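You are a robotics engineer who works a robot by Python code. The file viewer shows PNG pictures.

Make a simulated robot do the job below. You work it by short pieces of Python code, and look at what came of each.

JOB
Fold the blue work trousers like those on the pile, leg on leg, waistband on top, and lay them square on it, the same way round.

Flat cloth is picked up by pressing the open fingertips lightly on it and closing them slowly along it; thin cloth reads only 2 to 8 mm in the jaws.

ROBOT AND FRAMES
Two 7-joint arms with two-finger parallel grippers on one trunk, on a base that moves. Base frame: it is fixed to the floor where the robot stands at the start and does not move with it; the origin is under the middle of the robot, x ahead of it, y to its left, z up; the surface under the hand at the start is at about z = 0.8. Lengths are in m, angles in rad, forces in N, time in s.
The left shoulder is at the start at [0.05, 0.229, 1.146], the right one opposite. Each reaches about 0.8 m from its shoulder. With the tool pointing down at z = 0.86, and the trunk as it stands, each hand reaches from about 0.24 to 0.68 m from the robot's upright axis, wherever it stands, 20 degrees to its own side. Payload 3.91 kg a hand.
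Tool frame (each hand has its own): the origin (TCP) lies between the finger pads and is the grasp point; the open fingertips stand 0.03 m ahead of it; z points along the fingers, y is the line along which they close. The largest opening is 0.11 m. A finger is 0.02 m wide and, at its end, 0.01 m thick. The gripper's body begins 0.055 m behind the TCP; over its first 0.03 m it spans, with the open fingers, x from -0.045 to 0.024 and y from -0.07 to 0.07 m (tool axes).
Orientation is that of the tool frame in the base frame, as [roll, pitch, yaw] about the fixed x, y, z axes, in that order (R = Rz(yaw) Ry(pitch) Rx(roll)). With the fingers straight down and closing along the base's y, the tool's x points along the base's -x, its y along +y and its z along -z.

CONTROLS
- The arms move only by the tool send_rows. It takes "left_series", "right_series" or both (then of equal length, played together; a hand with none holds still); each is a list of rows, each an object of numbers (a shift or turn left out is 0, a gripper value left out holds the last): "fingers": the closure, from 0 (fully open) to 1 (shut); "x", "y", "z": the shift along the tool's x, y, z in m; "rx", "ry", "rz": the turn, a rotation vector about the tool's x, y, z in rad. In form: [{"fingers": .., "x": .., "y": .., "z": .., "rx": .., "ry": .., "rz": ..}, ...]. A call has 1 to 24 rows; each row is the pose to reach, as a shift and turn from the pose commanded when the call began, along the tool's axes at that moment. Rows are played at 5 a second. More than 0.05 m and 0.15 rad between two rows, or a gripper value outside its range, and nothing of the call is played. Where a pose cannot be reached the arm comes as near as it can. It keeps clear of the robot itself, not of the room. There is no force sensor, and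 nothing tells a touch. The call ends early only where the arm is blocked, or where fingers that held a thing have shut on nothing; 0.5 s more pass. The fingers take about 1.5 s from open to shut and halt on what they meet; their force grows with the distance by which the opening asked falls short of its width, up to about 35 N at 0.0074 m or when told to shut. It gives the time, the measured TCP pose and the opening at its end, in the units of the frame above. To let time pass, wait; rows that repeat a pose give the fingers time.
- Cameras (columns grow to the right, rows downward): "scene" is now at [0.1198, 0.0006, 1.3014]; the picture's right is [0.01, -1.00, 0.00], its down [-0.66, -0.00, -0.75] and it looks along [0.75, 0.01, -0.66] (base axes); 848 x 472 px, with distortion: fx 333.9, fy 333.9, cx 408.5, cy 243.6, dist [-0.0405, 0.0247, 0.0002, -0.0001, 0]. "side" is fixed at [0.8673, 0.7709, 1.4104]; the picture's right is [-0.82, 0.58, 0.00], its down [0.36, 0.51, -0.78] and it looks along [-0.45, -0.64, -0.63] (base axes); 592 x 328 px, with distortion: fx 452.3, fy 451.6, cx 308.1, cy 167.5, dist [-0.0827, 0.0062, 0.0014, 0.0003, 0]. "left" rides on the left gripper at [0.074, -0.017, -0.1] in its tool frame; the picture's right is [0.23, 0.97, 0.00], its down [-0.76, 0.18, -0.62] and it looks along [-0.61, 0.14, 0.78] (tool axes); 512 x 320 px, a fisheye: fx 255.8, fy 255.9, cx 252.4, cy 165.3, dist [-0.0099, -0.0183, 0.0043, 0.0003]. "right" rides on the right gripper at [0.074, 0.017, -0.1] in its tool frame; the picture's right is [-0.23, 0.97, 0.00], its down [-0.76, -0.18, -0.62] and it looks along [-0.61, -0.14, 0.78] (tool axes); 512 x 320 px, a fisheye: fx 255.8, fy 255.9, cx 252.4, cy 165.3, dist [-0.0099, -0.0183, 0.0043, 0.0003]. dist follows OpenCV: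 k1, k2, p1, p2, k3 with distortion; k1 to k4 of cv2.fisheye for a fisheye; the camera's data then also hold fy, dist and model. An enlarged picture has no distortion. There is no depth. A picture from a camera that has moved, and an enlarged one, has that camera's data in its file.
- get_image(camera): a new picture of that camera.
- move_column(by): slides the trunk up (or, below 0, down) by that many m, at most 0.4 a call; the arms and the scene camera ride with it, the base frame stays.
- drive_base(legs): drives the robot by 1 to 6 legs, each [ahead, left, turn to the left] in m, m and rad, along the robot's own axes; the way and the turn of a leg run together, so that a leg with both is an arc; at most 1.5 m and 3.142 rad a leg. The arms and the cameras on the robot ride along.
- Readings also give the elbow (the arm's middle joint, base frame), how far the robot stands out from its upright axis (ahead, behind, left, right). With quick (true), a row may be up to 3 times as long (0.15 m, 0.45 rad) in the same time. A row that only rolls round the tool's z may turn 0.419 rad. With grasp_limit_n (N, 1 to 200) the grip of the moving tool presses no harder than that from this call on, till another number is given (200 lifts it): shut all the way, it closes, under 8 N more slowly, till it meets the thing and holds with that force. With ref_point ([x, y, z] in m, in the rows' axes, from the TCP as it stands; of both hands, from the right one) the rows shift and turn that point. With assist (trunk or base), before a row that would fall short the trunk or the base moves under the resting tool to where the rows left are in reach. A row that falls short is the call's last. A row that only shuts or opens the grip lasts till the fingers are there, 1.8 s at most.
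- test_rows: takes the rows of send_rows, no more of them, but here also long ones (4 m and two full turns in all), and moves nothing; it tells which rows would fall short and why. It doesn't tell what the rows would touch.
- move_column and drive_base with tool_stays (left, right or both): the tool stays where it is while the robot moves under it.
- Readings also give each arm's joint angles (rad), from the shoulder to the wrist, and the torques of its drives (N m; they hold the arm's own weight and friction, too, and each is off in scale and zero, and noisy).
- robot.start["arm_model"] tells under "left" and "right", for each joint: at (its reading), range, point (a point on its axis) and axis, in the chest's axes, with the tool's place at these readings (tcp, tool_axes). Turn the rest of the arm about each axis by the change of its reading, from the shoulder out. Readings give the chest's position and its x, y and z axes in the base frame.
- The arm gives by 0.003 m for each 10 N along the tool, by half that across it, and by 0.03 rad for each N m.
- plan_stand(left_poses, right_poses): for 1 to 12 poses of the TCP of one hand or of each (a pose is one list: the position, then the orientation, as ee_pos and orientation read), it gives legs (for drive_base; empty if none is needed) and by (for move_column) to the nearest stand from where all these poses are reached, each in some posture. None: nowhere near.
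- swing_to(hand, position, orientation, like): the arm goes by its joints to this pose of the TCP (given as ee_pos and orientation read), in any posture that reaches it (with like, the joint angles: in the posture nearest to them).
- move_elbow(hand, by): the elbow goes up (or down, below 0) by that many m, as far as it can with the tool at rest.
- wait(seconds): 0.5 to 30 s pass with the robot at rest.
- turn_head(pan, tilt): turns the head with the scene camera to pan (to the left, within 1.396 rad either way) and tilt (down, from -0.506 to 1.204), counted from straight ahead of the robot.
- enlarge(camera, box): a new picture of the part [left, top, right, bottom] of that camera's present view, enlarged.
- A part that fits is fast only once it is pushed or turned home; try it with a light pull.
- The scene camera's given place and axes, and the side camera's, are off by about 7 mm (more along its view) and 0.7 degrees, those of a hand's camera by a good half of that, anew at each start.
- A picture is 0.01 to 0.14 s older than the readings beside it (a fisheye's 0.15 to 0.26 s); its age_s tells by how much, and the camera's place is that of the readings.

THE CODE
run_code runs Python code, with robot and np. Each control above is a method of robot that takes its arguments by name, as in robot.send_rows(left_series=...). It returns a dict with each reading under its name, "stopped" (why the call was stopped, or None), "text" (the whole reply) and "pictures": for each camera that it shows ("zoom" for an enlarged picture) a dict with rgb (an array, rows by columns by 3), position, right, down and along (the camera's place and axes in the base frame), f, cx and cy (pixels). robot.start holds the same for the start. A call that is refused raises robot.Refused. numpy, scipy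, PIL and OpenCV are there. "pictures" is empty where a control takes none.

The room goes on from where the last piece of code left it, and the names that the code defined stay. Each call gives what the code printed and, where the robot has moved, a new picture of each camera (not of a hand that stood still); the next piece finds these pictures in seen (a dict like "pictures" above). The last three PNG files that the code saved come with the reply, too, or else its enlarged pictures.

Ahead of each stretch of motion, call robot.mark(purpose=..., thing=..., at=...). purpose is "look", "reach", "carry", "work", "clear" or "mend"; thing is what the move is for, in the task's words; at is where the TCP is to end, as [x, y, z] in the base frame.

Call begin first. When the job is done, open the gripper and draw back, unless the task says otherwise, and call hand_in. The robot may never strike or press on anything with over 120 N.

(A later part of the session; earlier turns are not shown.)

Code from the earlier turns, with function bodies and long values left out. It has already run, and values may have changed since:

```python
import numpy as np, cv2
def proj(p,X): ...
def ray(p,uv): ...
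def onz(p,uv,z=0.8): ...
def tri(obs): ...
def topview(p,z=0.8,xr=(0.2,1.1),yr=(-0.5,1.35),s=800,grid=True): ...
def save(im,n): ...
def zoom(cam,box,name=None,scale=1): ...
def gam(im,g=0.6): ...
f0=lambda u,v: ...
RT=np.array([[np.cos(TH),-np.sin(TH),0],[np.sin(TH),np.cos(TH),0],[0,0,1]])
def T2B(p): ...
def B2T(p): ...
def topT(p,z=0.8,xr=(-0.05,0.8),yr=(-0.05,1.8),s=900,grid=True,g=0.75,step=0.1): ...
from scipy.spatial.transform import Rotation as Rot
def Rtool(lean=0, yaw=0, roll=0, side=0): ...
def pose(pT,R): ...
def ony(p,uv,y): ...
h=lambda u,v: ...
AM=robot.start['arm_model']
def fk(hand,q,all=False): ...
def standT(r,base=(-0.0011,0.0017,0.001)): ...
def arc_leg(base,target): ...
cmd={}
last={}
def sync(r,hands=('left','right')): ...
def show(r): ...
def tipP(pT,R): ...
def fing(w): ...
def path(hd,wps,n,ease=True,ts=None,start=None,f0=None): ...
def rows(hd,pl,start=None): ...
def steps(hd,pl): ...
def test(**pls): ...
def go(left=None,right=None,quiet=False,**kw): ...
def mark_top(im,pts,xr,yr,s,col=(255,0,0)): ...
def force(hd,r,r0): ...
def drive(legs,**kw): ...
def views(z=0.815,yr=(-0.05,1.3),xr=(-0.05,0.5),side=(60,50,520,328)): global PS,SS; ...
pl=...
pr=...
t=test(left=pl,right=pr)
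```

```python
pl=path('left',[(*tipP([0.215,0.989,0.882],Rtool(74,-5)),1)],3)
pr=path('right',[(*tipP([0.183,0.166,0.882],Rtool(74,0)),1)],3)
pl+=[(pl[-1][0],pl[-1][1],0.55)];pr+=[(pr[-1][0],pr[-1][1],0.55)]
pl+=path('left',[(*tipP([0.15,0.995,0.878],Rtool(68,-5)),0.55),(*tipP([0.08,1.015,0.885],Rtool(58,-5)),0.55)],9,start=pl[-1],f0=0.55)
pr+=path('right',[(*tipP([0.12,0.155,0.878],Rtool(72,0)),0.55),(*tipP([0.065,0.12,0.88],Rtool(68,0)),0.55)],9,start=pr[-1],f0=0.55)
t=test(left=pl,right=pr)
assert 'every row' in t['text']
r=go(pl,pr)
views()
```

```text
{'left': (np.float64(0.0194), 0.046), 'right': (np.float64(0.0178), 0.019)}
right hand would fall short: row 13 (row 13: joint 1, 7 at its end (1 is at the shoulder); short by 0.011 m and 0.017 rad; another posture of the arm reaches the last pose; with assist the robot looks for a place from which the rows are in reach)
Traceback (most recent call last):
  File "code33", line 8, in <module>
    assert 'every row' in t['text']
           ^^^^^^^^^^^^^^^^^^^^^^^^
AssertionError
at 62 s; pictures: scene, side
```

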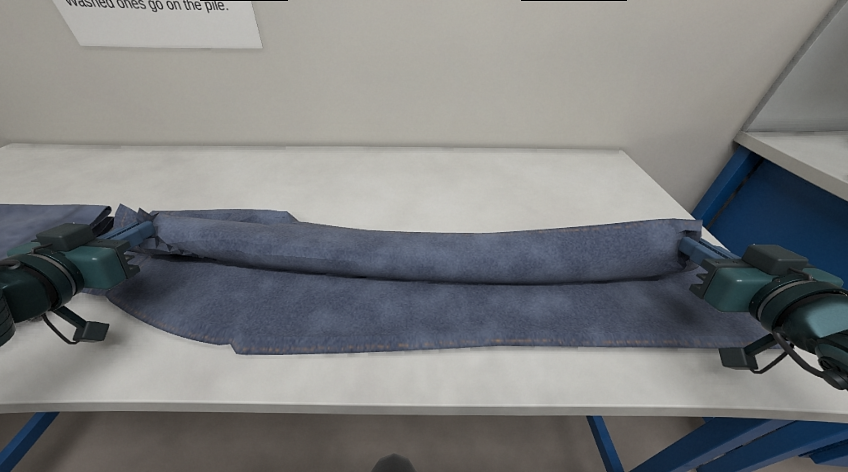

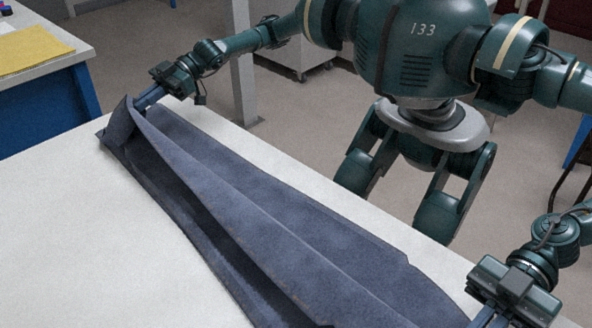

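```python
pl=pl[:4];pr=pr[:4]
pl+=path('left',[(*tipP([0.15,0.995,0.878],Rtool(68,-5)),0.55),(*tipP([0.09,1.01,0.885],Rtool(60,-5)),0.55)],8,start=pl[-1],f0=0.55)
pr+=path('right',[(*tipP([0.135,0.16,0.878],Rtool(72,0)),0.55),(*tipP([0.09,0.15,0.88],Rtool(68,0)),0.55)],8,start=pr[-1],f0=0.55)
t=test(left=pl,right=pr)
assert 'every row' in t['text']
r=go(pl,pr)
views()
```

```text
{'left': (np.float64(0.02), 0.045), 'right': (np.float64(0.0151), 0.022)}
every row is in reach
t 65.0 stopped None base T [-0.29   0.584] 0.62 chest z 1.0461
  left tcp [0.0641 1.0106 0.8984] tip [0.09   1.0081 0.8834] w 0.0491 elbow [-0.357  1.088  1.138] q [0.916, 2.124, -1.382, 2.396, 0.113, -0.188, 1.515] tau [1.41, 4.92, 4.28, -0.04, -0.23, -0.04, 0.06]
  right tcp [0.0623 0.1529 0.8899] tip [0.0901 0.1529 0.8787] w 0.0493 elbow [-0.413  0.123  0.941] q [-1.087, 0.794, 0.97, 2.421, -2.286, 0.504, -2.8] tau [0.04, 3.77, 5.49, 2.54, -0.15, -0.77, 0.11]
  err left [-0.  -1.7 -1.6] rot [ 0.009 -0.002 -0.001]
  err right [ 0.1  2.9 -1.3] rot [ 0.002 -0.     0.001]
at 65 s; pictures: scene, right, left, side, t1.png, z.png
```

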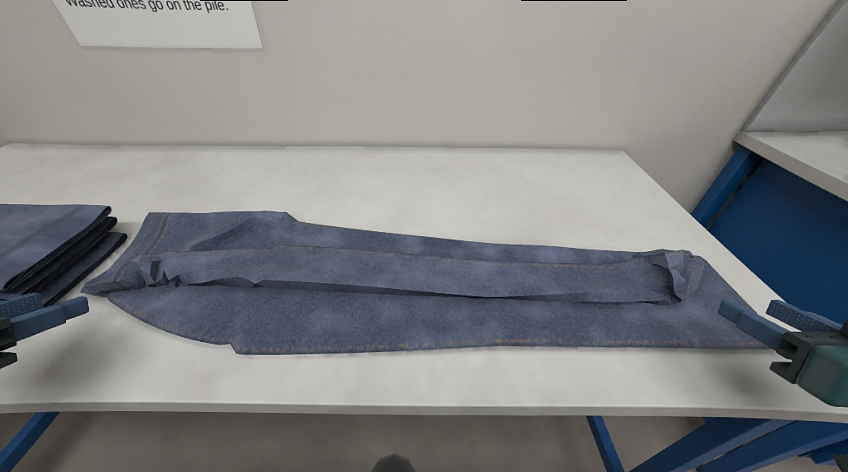

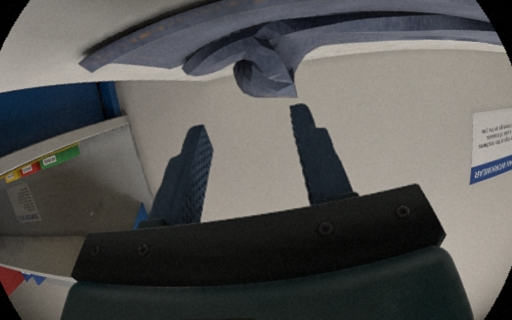

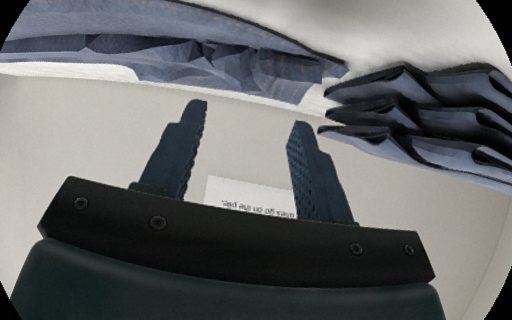

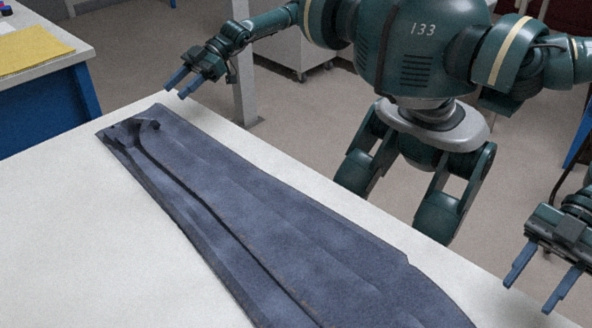

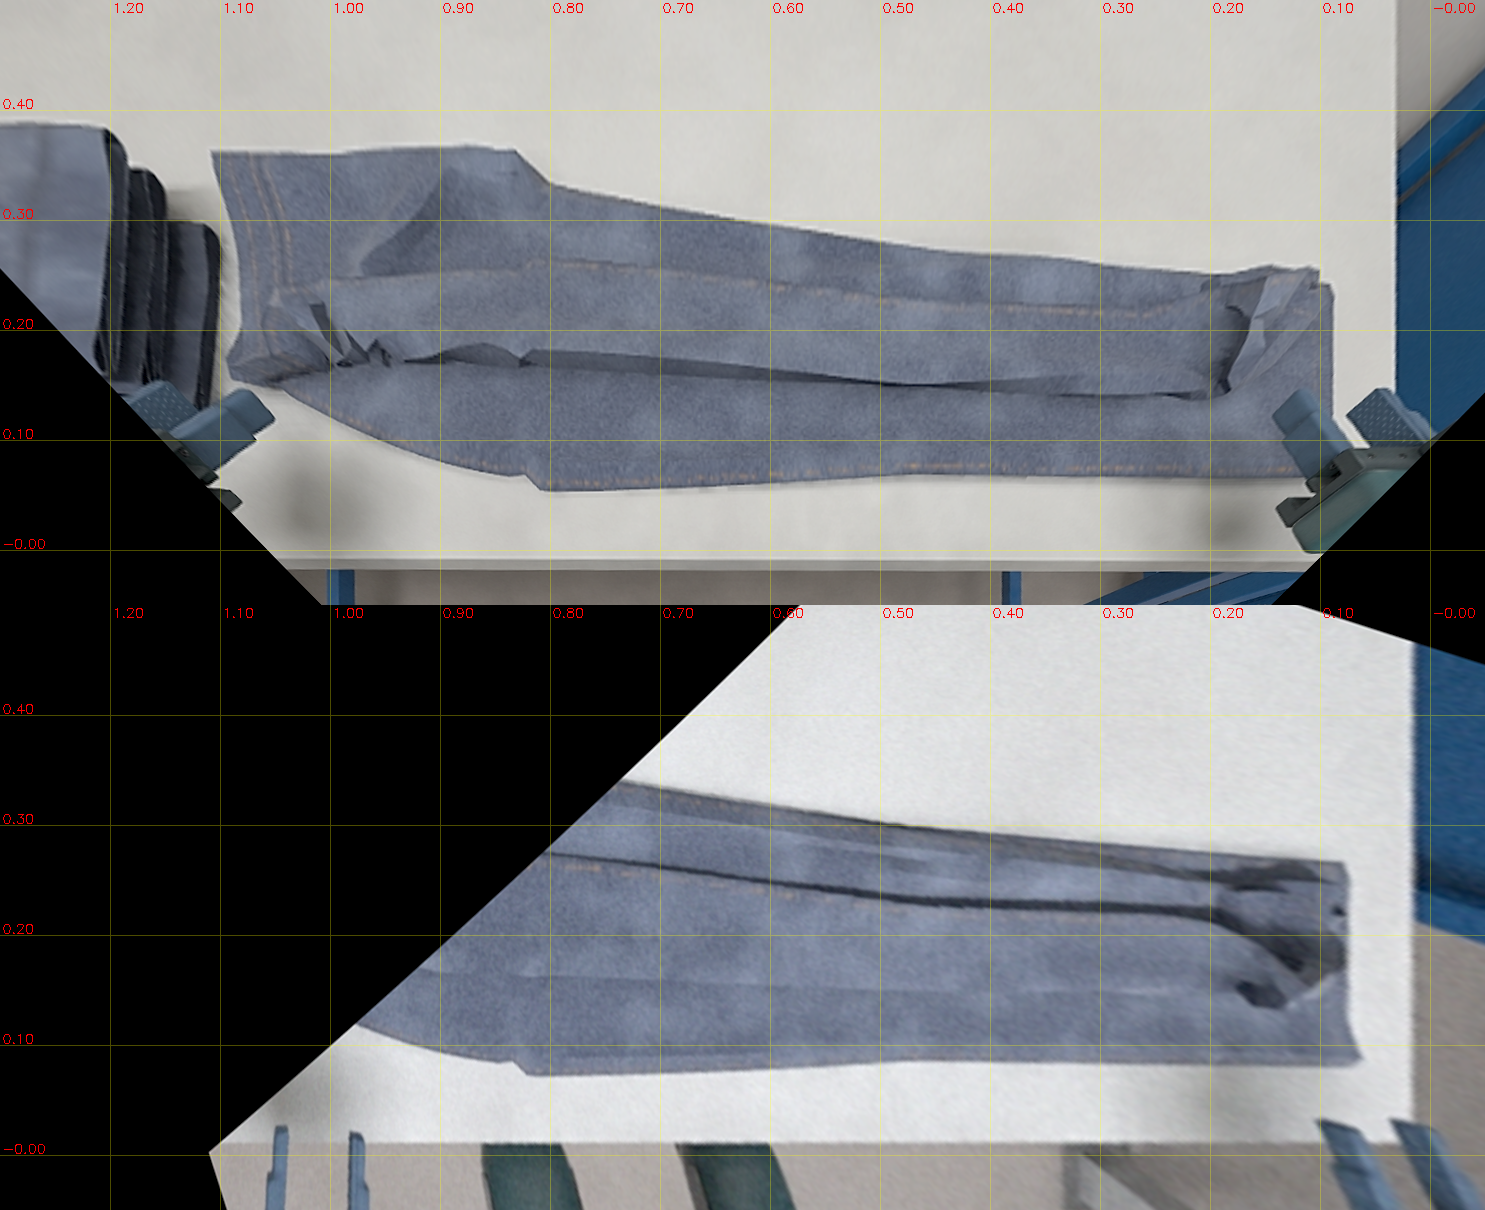

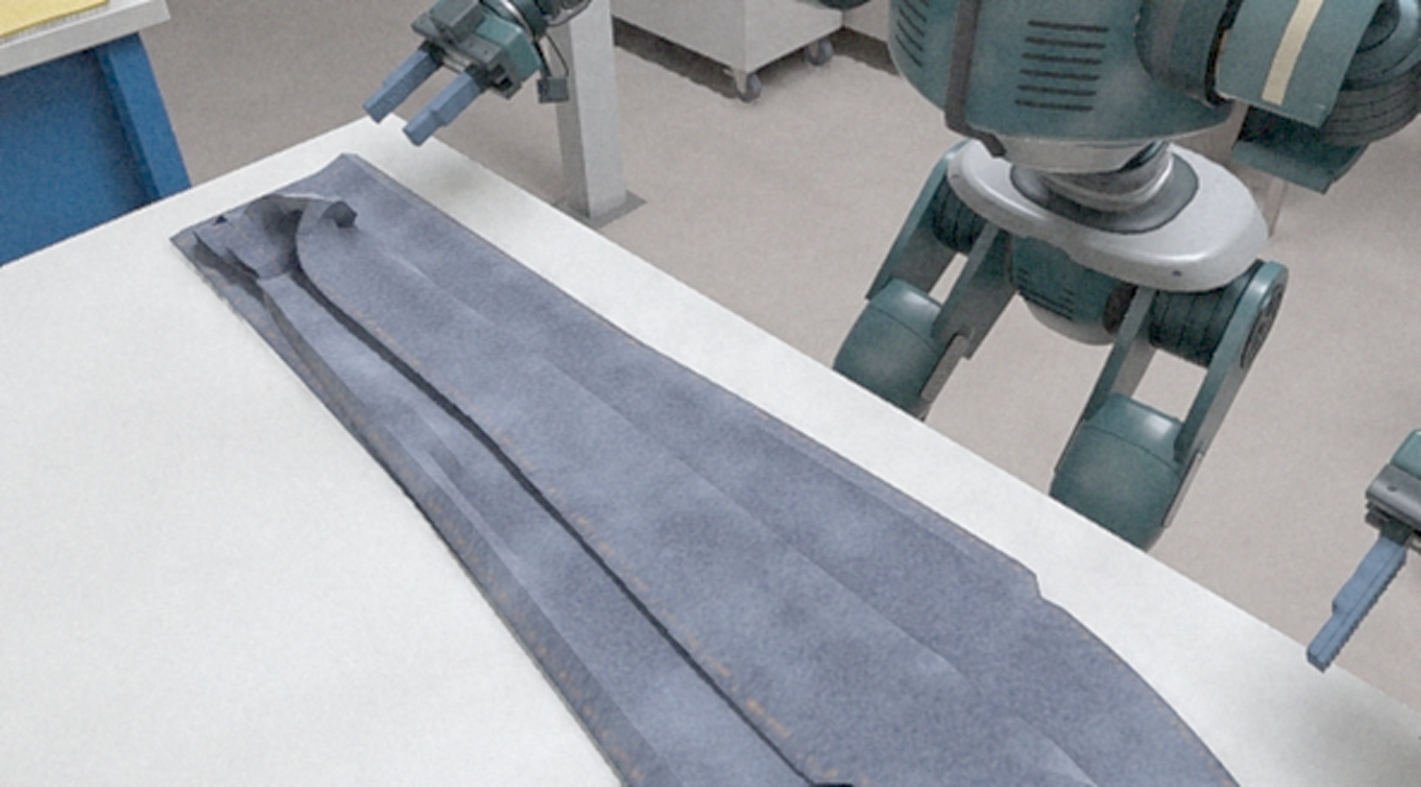

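```python
P9=PS;S9=SS
Z9a=zoom('scene',[70,195,330,345]);Z9b=zoom('scene',[580,225,780,345])
save(cv2.resize(np.vstack([gam(Z9a['rgb']),gam(Z9b['rgb'])]),None,fx=1.6,fy=1.6,interpolation=cv2.INTER_CUBIC),'z2.png')
Z9c=zoom('side',[85,90,205,170]);save(cv2.resize(gam(Z9c['rgb']),None,fx=2.4,fy=2.4,interpolation=cv2.INTER_CUBIC),'z.png')
c=zoom('left',[110,0,370,130]);d=zoom('right',[140,0,400,130])
save(cv2.resize(np.hstack([gam(c['rgb'])[::-1,::-1],gam(d['rgb'])[::-1,::-1]]),None,fx=1.7,fy=1.7),'z3.png')
```

```text
at 65 s; pictures: z2.png, z.png, z3.png
```

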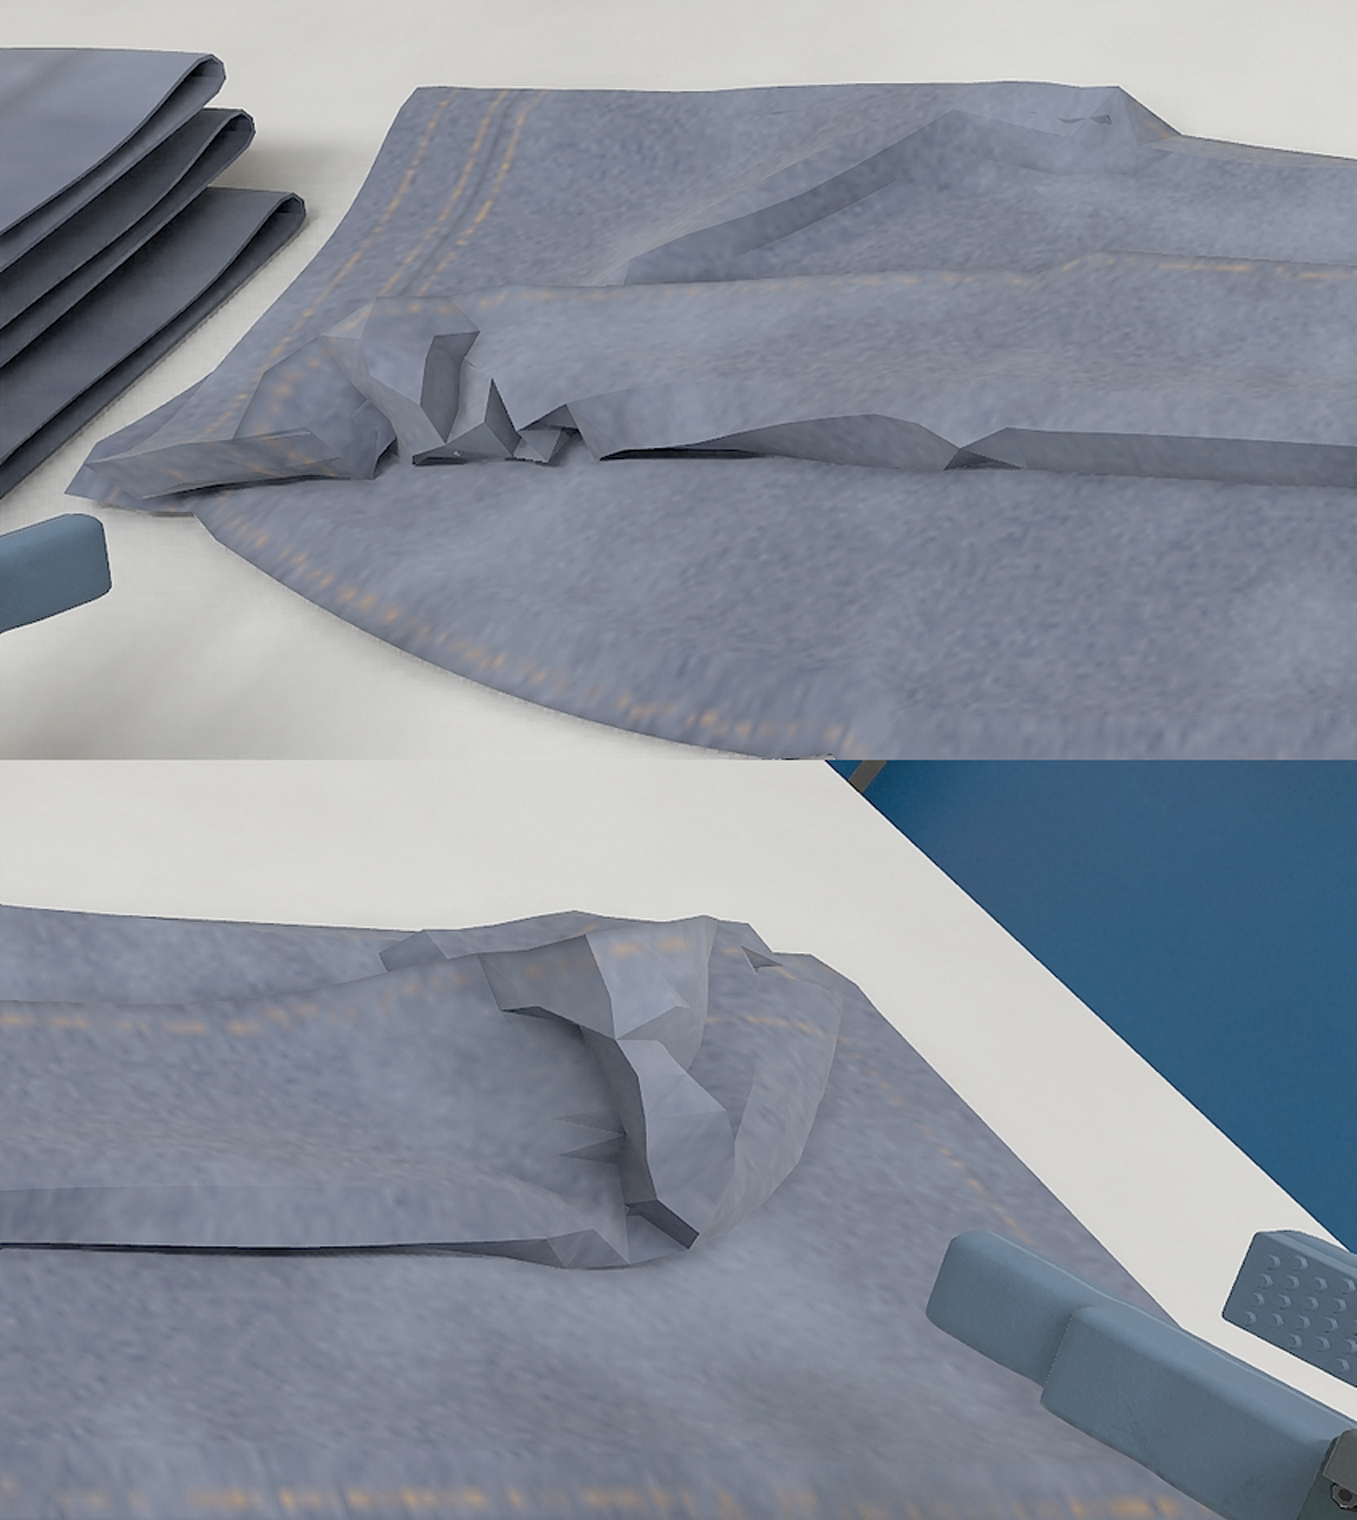

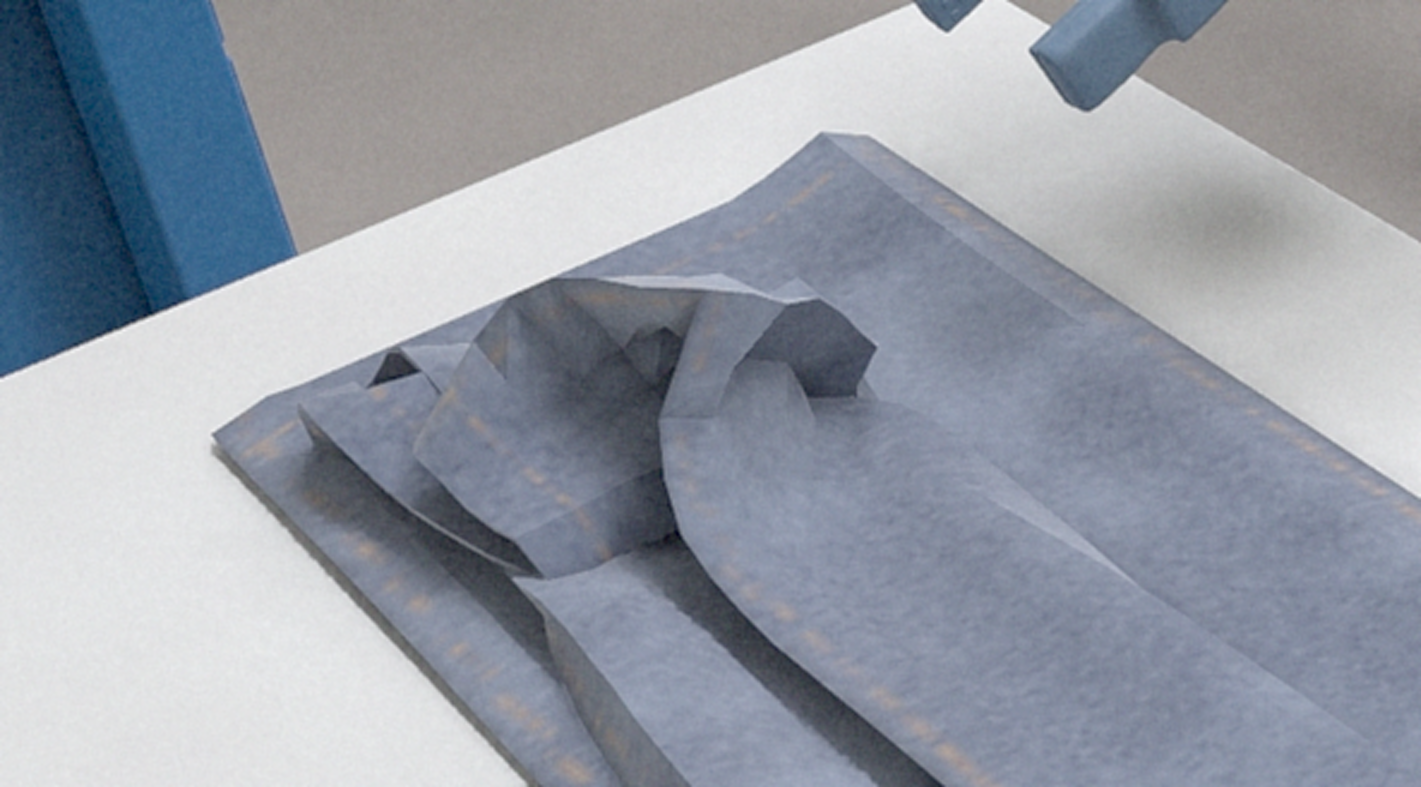

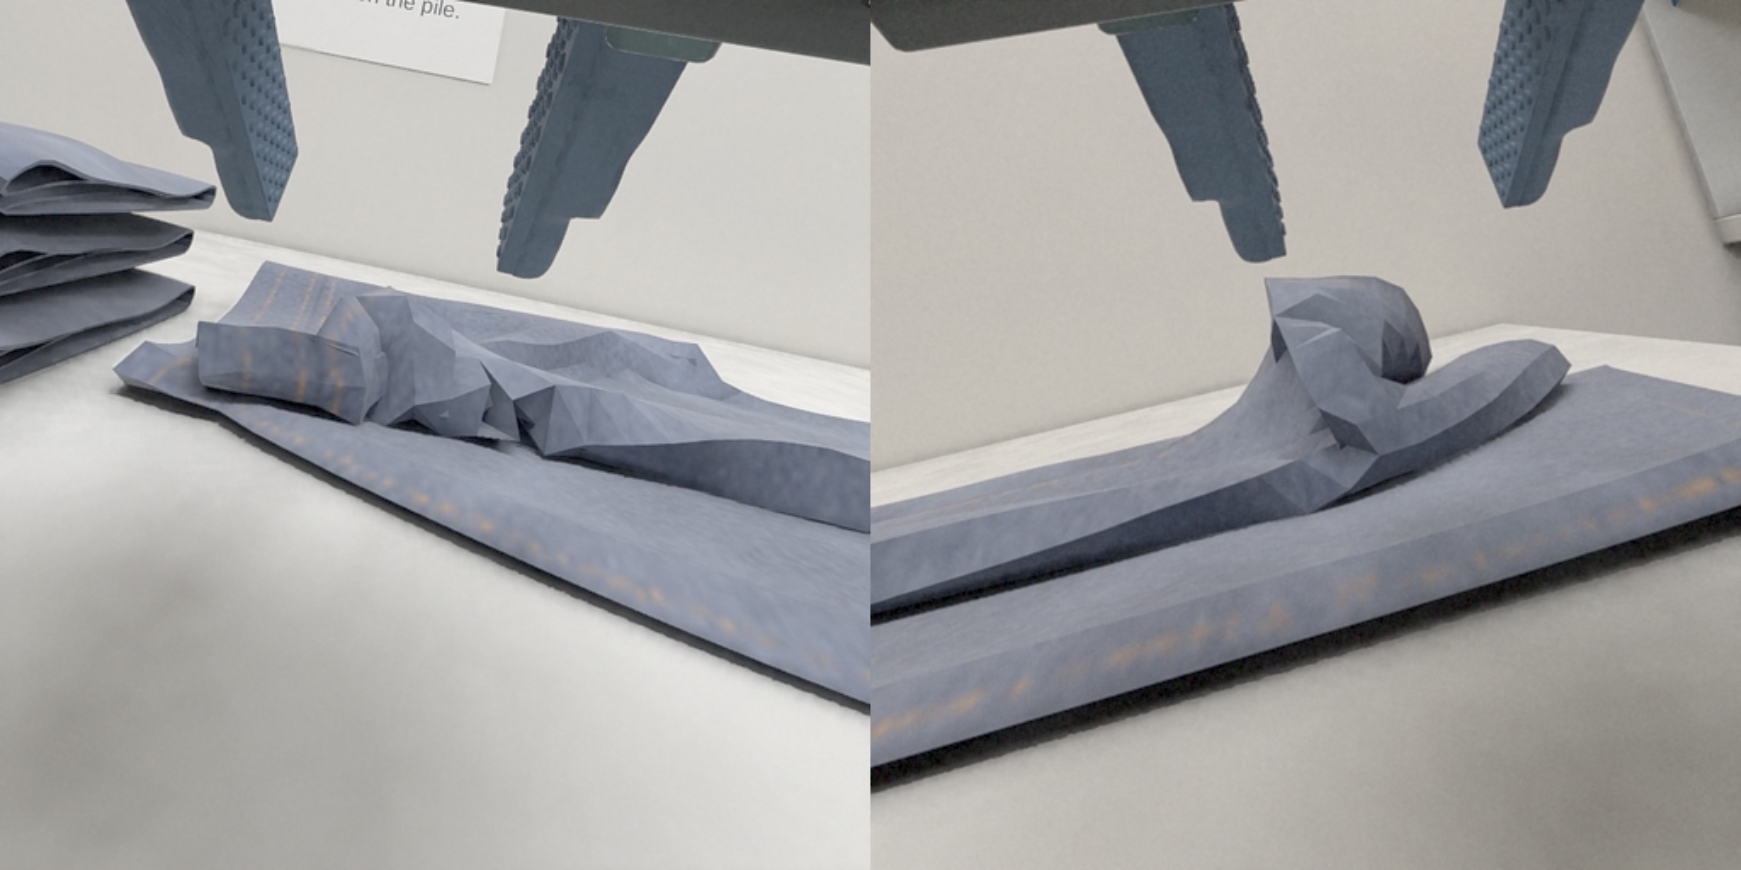

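```python
fb=lambda u,v:(u/1.6,(v-760)/1.6); fc=lambda u,v:(u/2.4,v/2.4); fd=lambda u,v:(511-(u/1.7-512),511-v/1.7)
print(d['rgb'].shape)
for nm,obs in {'curl top left':[(Z9b,fb(481,954)),(Z9c,fc(783,303)),(d,fd(1266,279))],
 'curl top 2':[(Z9b,fb(586,936)),(Z9c,fc(724,275))],
 'curl top 3':[(Z9b,fb(708,916)),(Z9c,fc(556,279))],
 'lower hem inner':[(Z9b,fb(812,954)),(Z9c,fc(212,435))],
 'upper hem inner':[(Z9b,fb(750,924)),(Z9c,fc(300,405))],
 'spike':[(Z9b,fb(427,931)),(Z9c,fc(512,577))],
 'notch':[(Z9a,(1095/1.6,253/1.6)),(S9,(319,328))]}.items():
    X,e=tri(obs);print(nm,B2T(X).round(3),e)
for zz in (0.81,0.83):
    pass
xr=(0.0,0.36);yr=(0.03,0.42)
save(np.vstack([np.hstack([topT(Z9b,zz,xr,yr,2000,step=0.05),topT(Z9c,zz,xr,yr,2000,step=0.05)]) for zz in(0.815,0.83)]),'t1.png')
```

```text
(512, 512, 3)
curl top left [0.187 0.209 0.865] [array([64.9,  1.1]), array([-17.4,   9.6]), array([ 29. , -14.5])]
curl top 2 [0.187 0.211 0.876] [array([10.1, -7.5]), array([4.5, 6.3])]
curl top 3 [0.207 0.164 0.864] [array([ 8.7, -6.3]), array([3.7, 5.5])]
lower hem inner [0.261 0.066 0.801] [array([ 8.8, -6.2]), array([4.2, 6. ])]
upper hem inner [0.251 0.102 0.821] [array([ 8.3, -6. ]), array([3.9, 5.6])]
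spike [0.248 0.192 0.817] [array([ 1.1, -0.8]), array([0.4, 0.8])]
notch [0.273 0.809 0.811] [array([10. , -4.3]), array([3.9, 0.9])]
at 65 s; pictures: t1.png
```

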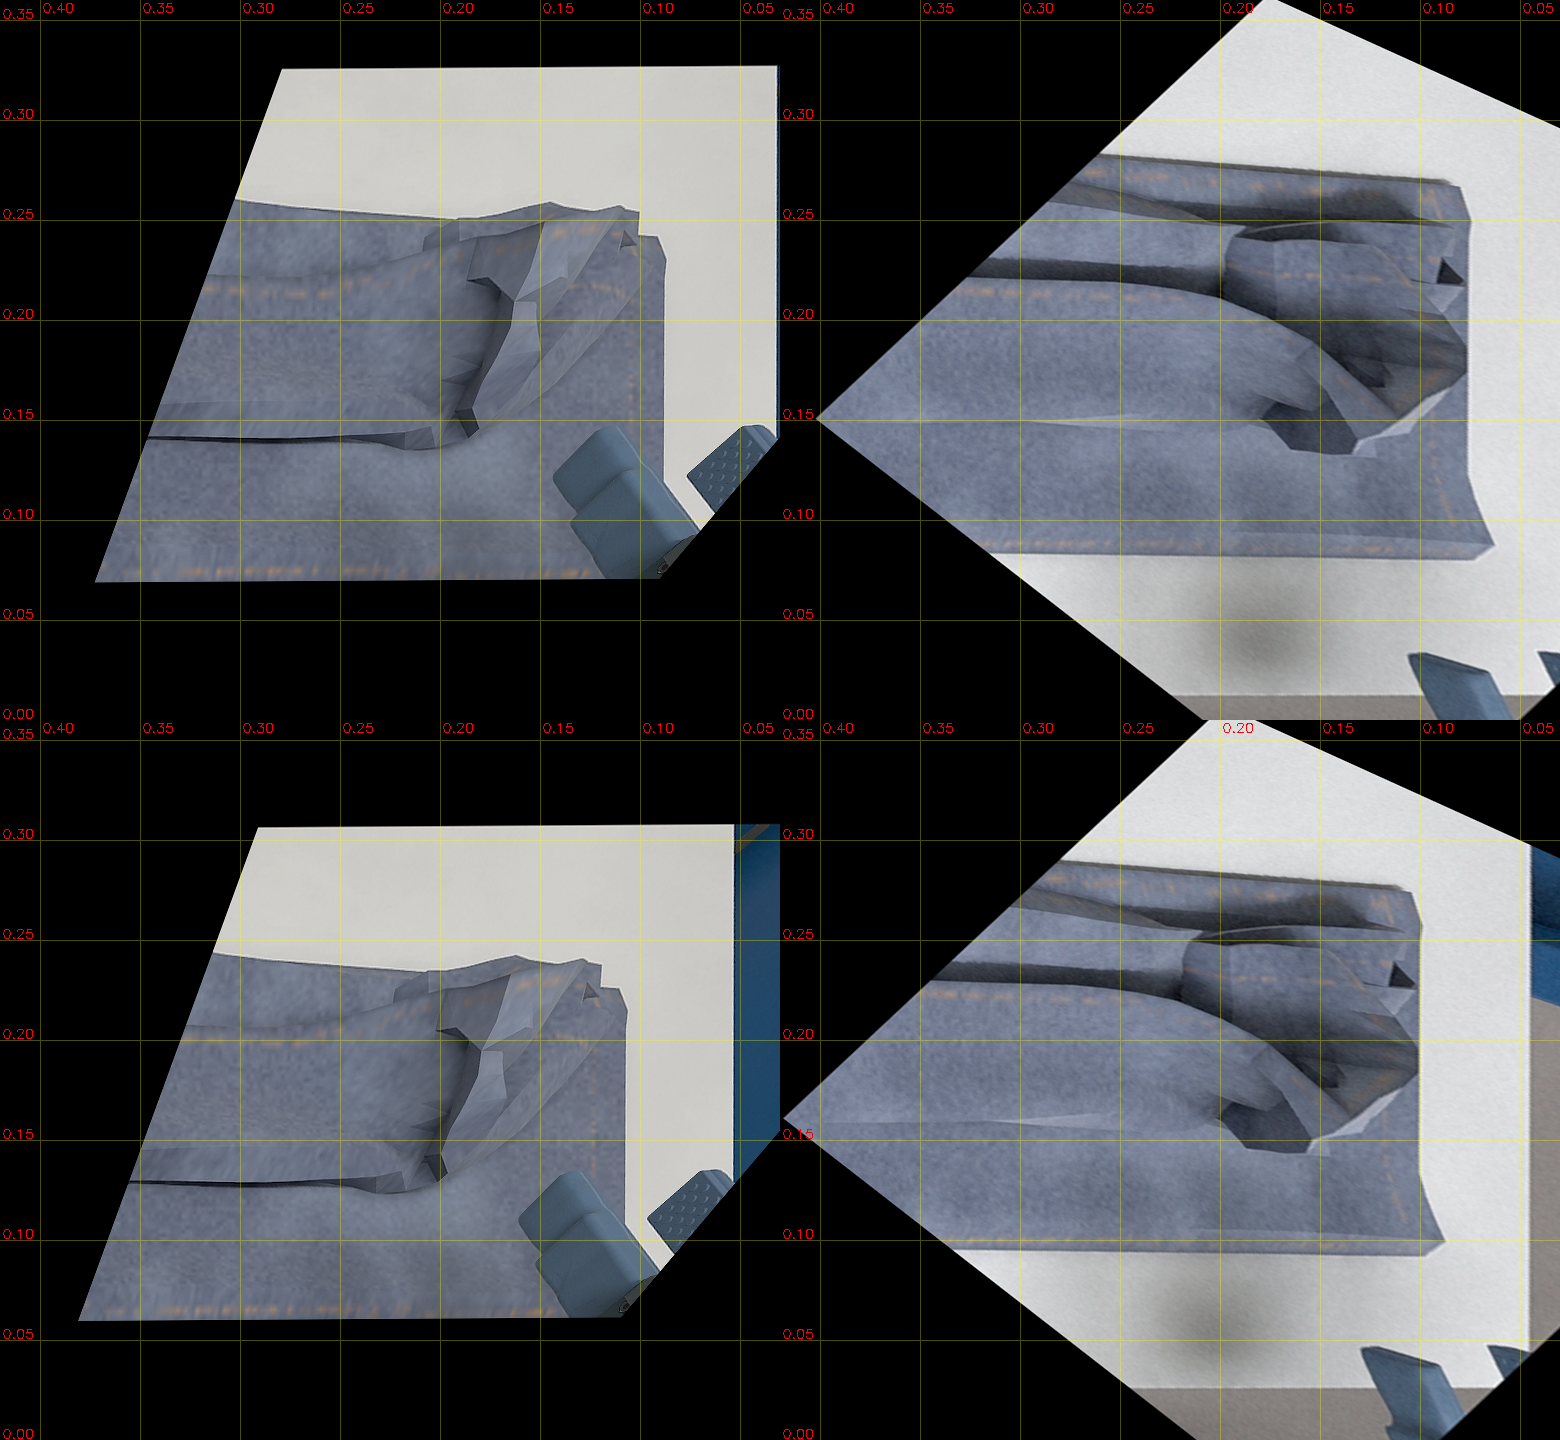

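```python
robot.mark(purpose="mend",thing="strip of the upper leg that fell back on itself",at=list(map(float,T2B([0.284,0.69,0.85]))))
r=robot.move_column(by=0.12);show(r);sync(r)
RL=Rtool(0,-7);RR=Rtool(0,0)
pl=path('left',[(*tipP([0.21,0.86,0.96],Rtool(26,-6)),0.2),(*tipP([0.278,0.70,0.885],Rtool(3,-7)),0),(*tipP([0.284,0.69,0.85],RL),0)],16)
pr=path('right',[(*tipP([0.19,0.22,0.965],Rtool(30,0)),0.2),(*tipP([0.24,0.29,0.895],Rtool(3,0)),0),(*tipP([0.243,0.297,0.855],RR),0)],16)
t=test(left=pl,right=pr)
```

```text
t 67.0 stopped None base T [-0.29   0.584] 0.62 chest z 1.1657
  left tcp [0.0642 1.0106 1.0181] tip [0.0901 1.0081 1.0031] w 0.0491 elbow [-0.356  1.088  1.259] q [0.908, 2.122, -1.377, 2.395, 0.089, -0.188, 1.541] tau [0.49, 5.73, 4.86, 0.13, -0.04, 0.13, 0.03]
  right tcp [0.0621 0.1529 1.0095] tip [0.0899 0.1528 0.9983] w 0.0493 elbow [-0.412  0.123  1.06 ] q [-1.089, 0.792, 0.97, 2.421, -2.285, 0.504, -2.8] tau [-1.13, 3.59, 6.11, 3.04, 0.04, -0.68, 0.01]
{'left': (np.float64(0.0389), 0.102), 'right': (np.float64(0.0257), 0.103)}
left hand would fall short: row 11, 12, 13, 14, 15, 16 (row 11: joint 1, 2 at its end (1 is at the shoulder); short by 0.019 m and 0.035 rad; another posture of the arm reaches the last pose; with assist the robot looks for a place from which the rows are in reach)
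right hand would fall short: row 16 (row 16: joint 1, 2 at its end (1 is at the shoulder); short by 0.009 m and 0.017 rad; another posture of the arm reaches the last pose; with assist the robot looks for a place from which the rows are in reach)
at 67 s; pictures: scene, right, left, side
```

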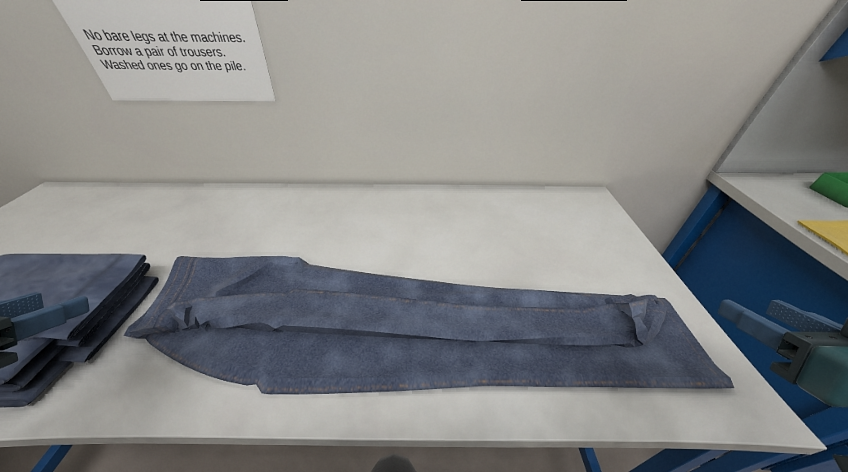

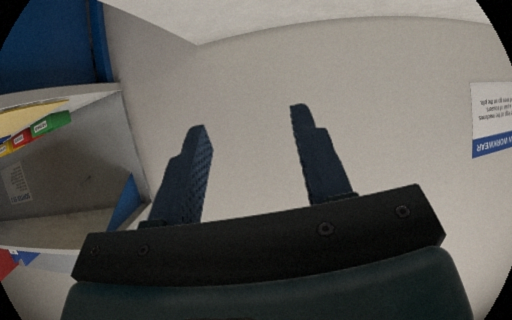

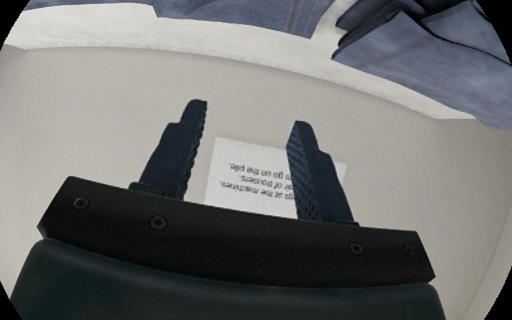

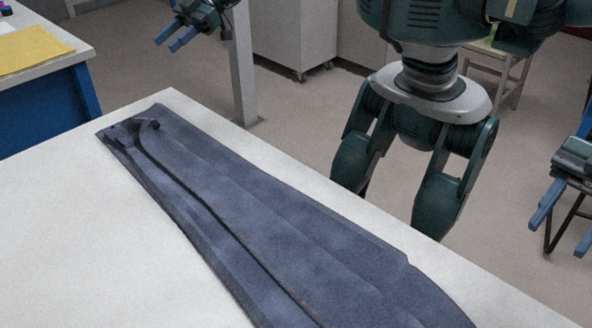

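```python
from scipy.optimize import least_squares
def chest(r=None):
    r=r or last
    return np.array(r['chest position']),np.array(r['chest axes']).T
def chestT(X,Y,z,yaw=0):
    return T2B([X,Y,z]),RT@Rot.from_euler('z',yaw,degrees=True).as_matrix()
def ik(hd,P,R,q0,ch=None,wq=0.02,qref=None):
    c,C=ch or chest();Pc=C.T@(P-c);Rc=C.T@R.as_matrix();rg=np.array(AM[hd]['range'])
    qref=np.array(q0 if qref is None else qref)
    def f(q):
        p,r_=fk(hd,q)
        return np.r_[(p-Pc)*10,cv2.Rodrigues(r_@Rc.T)[0].ravel()*2,wq*(q-qref)]
    s_=least_squares(f,np.clip(q0,rg[:,0]+0.03,rg[:,1]-0.03),bounds=(rg[:,0]+0.02,rg[:,1]-0.02))
    q=s_.x;e=f(q);pts=fk(hd,q,True)[2]
    return q,np.linalg.norm(e[:3])/10,np.linalg.norm(e[3:6])/2,B2T(c+C@pts[3])
hl=tipP([0.27,0.70,0.92],RL);hr=tipP([0.235,0.297,0.925],RR)
for hd,hp,seeds in(('left',hl,[[1.4,0.4,-1.4,1.2,1.5,-1.2,1.0],[1.4,0.4,-1.4,1.2,-1.5,1.2,-2.0]]),('right',hr,[[1.4,0.5,-1.4,1.2,-1.5,1.2,-2.2],[1.4,0.5,-1.4,1.2,1.5,-1.2,0.9]])):
    for sd in seeds:
        q,e1,e2,el=ik(hd,*hp,sd);print(hd,q.round(2),round(e1,4),round(e2,4),el.round(3))
# same arms at later poses
for hd,hp,sd in(('left',tipP([0.10,0.69,0.82],RL),[1.4,0.4,-1.4,1.2,1.5,-1.2,1.0]),('right',tipP([0.10,0.3,0.82],RR),[1.4,0.5,-1.4,1.2,-1.5,1.2,-2.2]),('right',tipP([0.165,0.09,0.81],RR),[1.4,0.5,-1.4,1.2,-1.5,1.2,-2.2]),('right',tipP([0.165,0.09,0.81],RR),[1.4,0.5,-1.4,1.2,1.5,-1.2,0.9])):
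    q,e1,e2,el=ik(hd,*hp,sd);print(hd,q.round(2),round(e1,4),round(e2,4),el.round(3))
```

```text
left [ 1.5   0.37 -1.54  1.21  1.51 -1.55  0.72] 0.0 0.0001 [0.055 0.91  1.146]
left [ 1.53  0.37 -1.59  1.21 -1.6   1.53 -2.42] 0.0 0.0001 [0.055 0.91  1.153]
right [ 1.51  0.86 -1.54  1.49 -1.61  1.55 -2.51] 0.0 0.0 [-0.019  0.136  1.152]
right [ 1.48  0.86 -1.5   1.49  1.51 -1.57  0.63] 0.0 0.0 [-0.019  0.136  1.147]
left [ 1.31  0.59 -1.68  1.91  1.28 -1.4   1.23] 0.0 0.0001 [0.017 0.974 1.095]
right [ 1.27  1.14 -1.64  2.   -1.83  1.32 -2.24] 0.0 0.0001 [-0.094  0.085  1.12 ]
right [ 1.35  1.23 -1.72  1.36 -1.58  1.21 -2.98] 0.0014 0.0139 [-0.116  0.072  1.137]
right [ 1.22  1.23 -1.54  1.35  1.52 -1.25  0.13] 0.0 0.0001 [-0.12   0.072  1.124]
at 67 s; pictures: none, as the robot has not moved
```

```python
qL=ik('left',*hl,[1.4,0.4,-1.4,1.2,1.5,-1.2,1.0])[0];qR=ik('right',*hr,[1.4,0.5,-1.4,1.2,1.5,-1.2,0.9])[0]
c,C=chest()
for hd,q1 in(('left',qL),('right',qR)):
    q0=np.array(last[hd+'_joint angles'])
    print(hd,[tuple(B2T(c+C@(lambda a:a[0]+a[1][:,2]*0.03)(fk(hd,q0+(q1-q0)*u))).round(2).tolist()) for u in np.linspace(0,1,9)])
def swing(hd,hp,q):
    r=robot.swing_to(hand=hd,position=list(map(float,hp[0])),orientation=list(map(float,hp[1].as_euler('xyz'))),like=list(map(float,q)))
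    show(r)
    if r['stopped']: sync(r,[hd])
    else: cmd[hd]=(hp[0],hp[1])
    print('  err',((np.array(r[hd+'_ee_pos'])-hp[0])@RT*1000).round(1));return r
r=swing('left',hl,qL)
robot.mark(purpose="mend",thing="strip of the upper leg that fell back on itself",at=list(map(float,hr[0])))
r=swing('right',hr,qR)
```

```text
left [(0.09, 1.01, 1.0), (0.14, 1.03, 0.98), (0.19, 1.04, 0.95), (0.24, 1.02, 0.92), (0.27, 0.98, 0.9), (0.3, 0.93, 0.88), (0.3, 0.86, 0.88), (0.3, 0.78, 0.89), (0.27, 0.7, 0.92)]
right [(0.09, 0.15, 1.0), (0.14, 0.21, 1.03), (0.19, 0.23, 1.07), (0.25, 0.23, 1.07), (0.31, 0.25, 1.04), (0.35, 0.29, 0.98), (0.34, 0.32, 0.92), (0.3, 0.32, 0.9), (0.24, 0.3, 0.92)]
t 70.9 stopped None base T [-0.29   0.584] 0.62 chest z 1.1659
  left tcp [0.2694 0.7    0.9503] tip [0.2694 0.7    0.9203] w 0.0491 elbow [0.054 0.91  1.138] q [1.47, 0.368, -1.482, 1.22, 1.464, -1.583, 0.712] tau [14.64, -0.05, 5.43, 0.63, -0.07, 0.1, 0.05]
  right tcp [0.0621 0.1529 1.0101] tip [0.0899 0.1529 0.9989] w 0.0493 elbow [-0.413  0.123  1.061] q [-1.089, 0.792, 0.972, 2.423, -2.285, 0.504, -2.8] tau [-0.66, 3.79, 5.48, 2.92, -0.09, -0.74, 0.0]
  err [-0.6  0.   0.3]
t 77.1 stopped None base T [-0.29   0.584] 0.62 chest z 1.1655
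  left tcp [0.2693 0.7002 0.95  ] tip [0.2694 0.7002 0.92  ] w 0.0491 elbow [0.054 0.91  1.137] q [1.47, 0.37, -1.482, 1.222, 1.464, -1.583, 0.714] tau [15.1, -0.42, 5.39, 0.53, 0.02, -0.01, 0.04]
  right tcp [0.2354 0.2966 0.9548] tip [0.2356 0.2967 0.9248] w 0.0493 elbow [-0.02   0.137  1.14 ] q [1.442, 0.86, -1.443, 1.487, 1.484, -1.59, 0.625] tau [14.01, -0.48, 6.84, 0.49, 0.04, -0.06, -0.03]
  err [ 0.4 -0.4 -0.2]
at 77 s; pictures: scene, right, left, side
```

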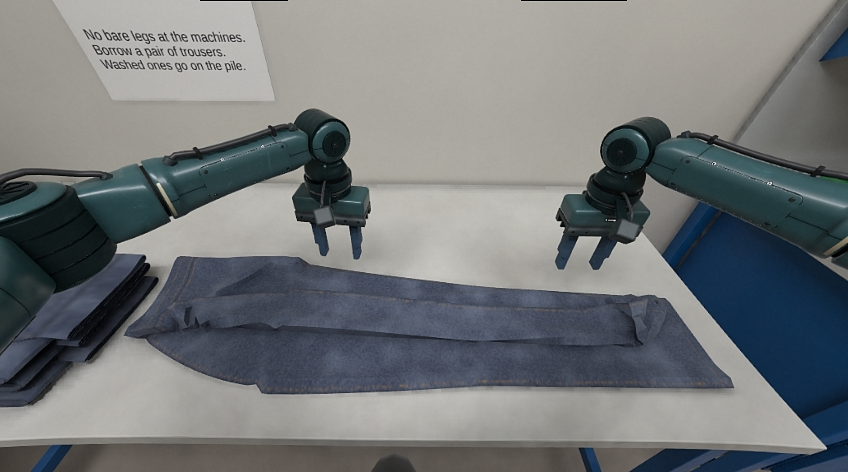

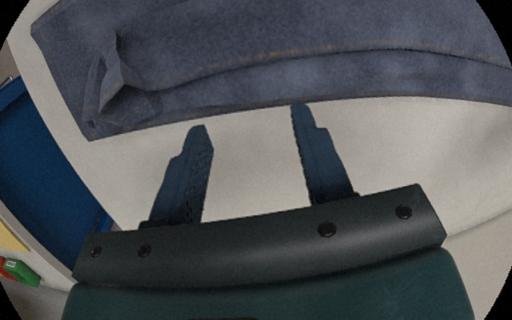

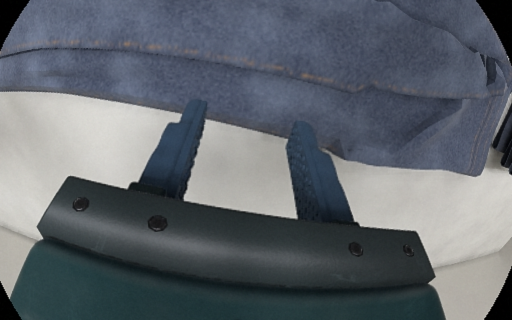

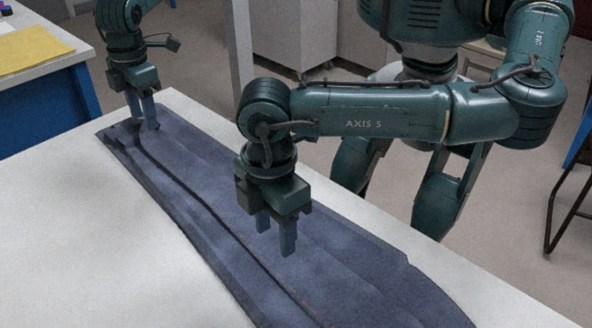

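```python
L10=seen['left'];R10=seen['right'];P10=seen['scene'];S10=seen['side']
xr=(0.1,0.38)
save(np.vstack([topT(L10,0.822,xr,(0.45,1.12),2200,step=0.05),topT(R10,0.822,xr,(0.0,0.67),2200,step=0.05)]),'t1.png')
ZR10=zoom('right',[40,10,220,150]);save(cv2.resize(gam(ZR10['rgb'])[::-1,::-1],None,fx=2,fy=2),'z.png')
ZL10=zoom('left',[340,10,512,190]);save(cv2.resize(gam(ZL10['rgb'])[::-1,::-1],None,fx=2,fy=2),'z2.png')
```

```text
at 77 s; pictures: t1.png, z.png, z2.png
```

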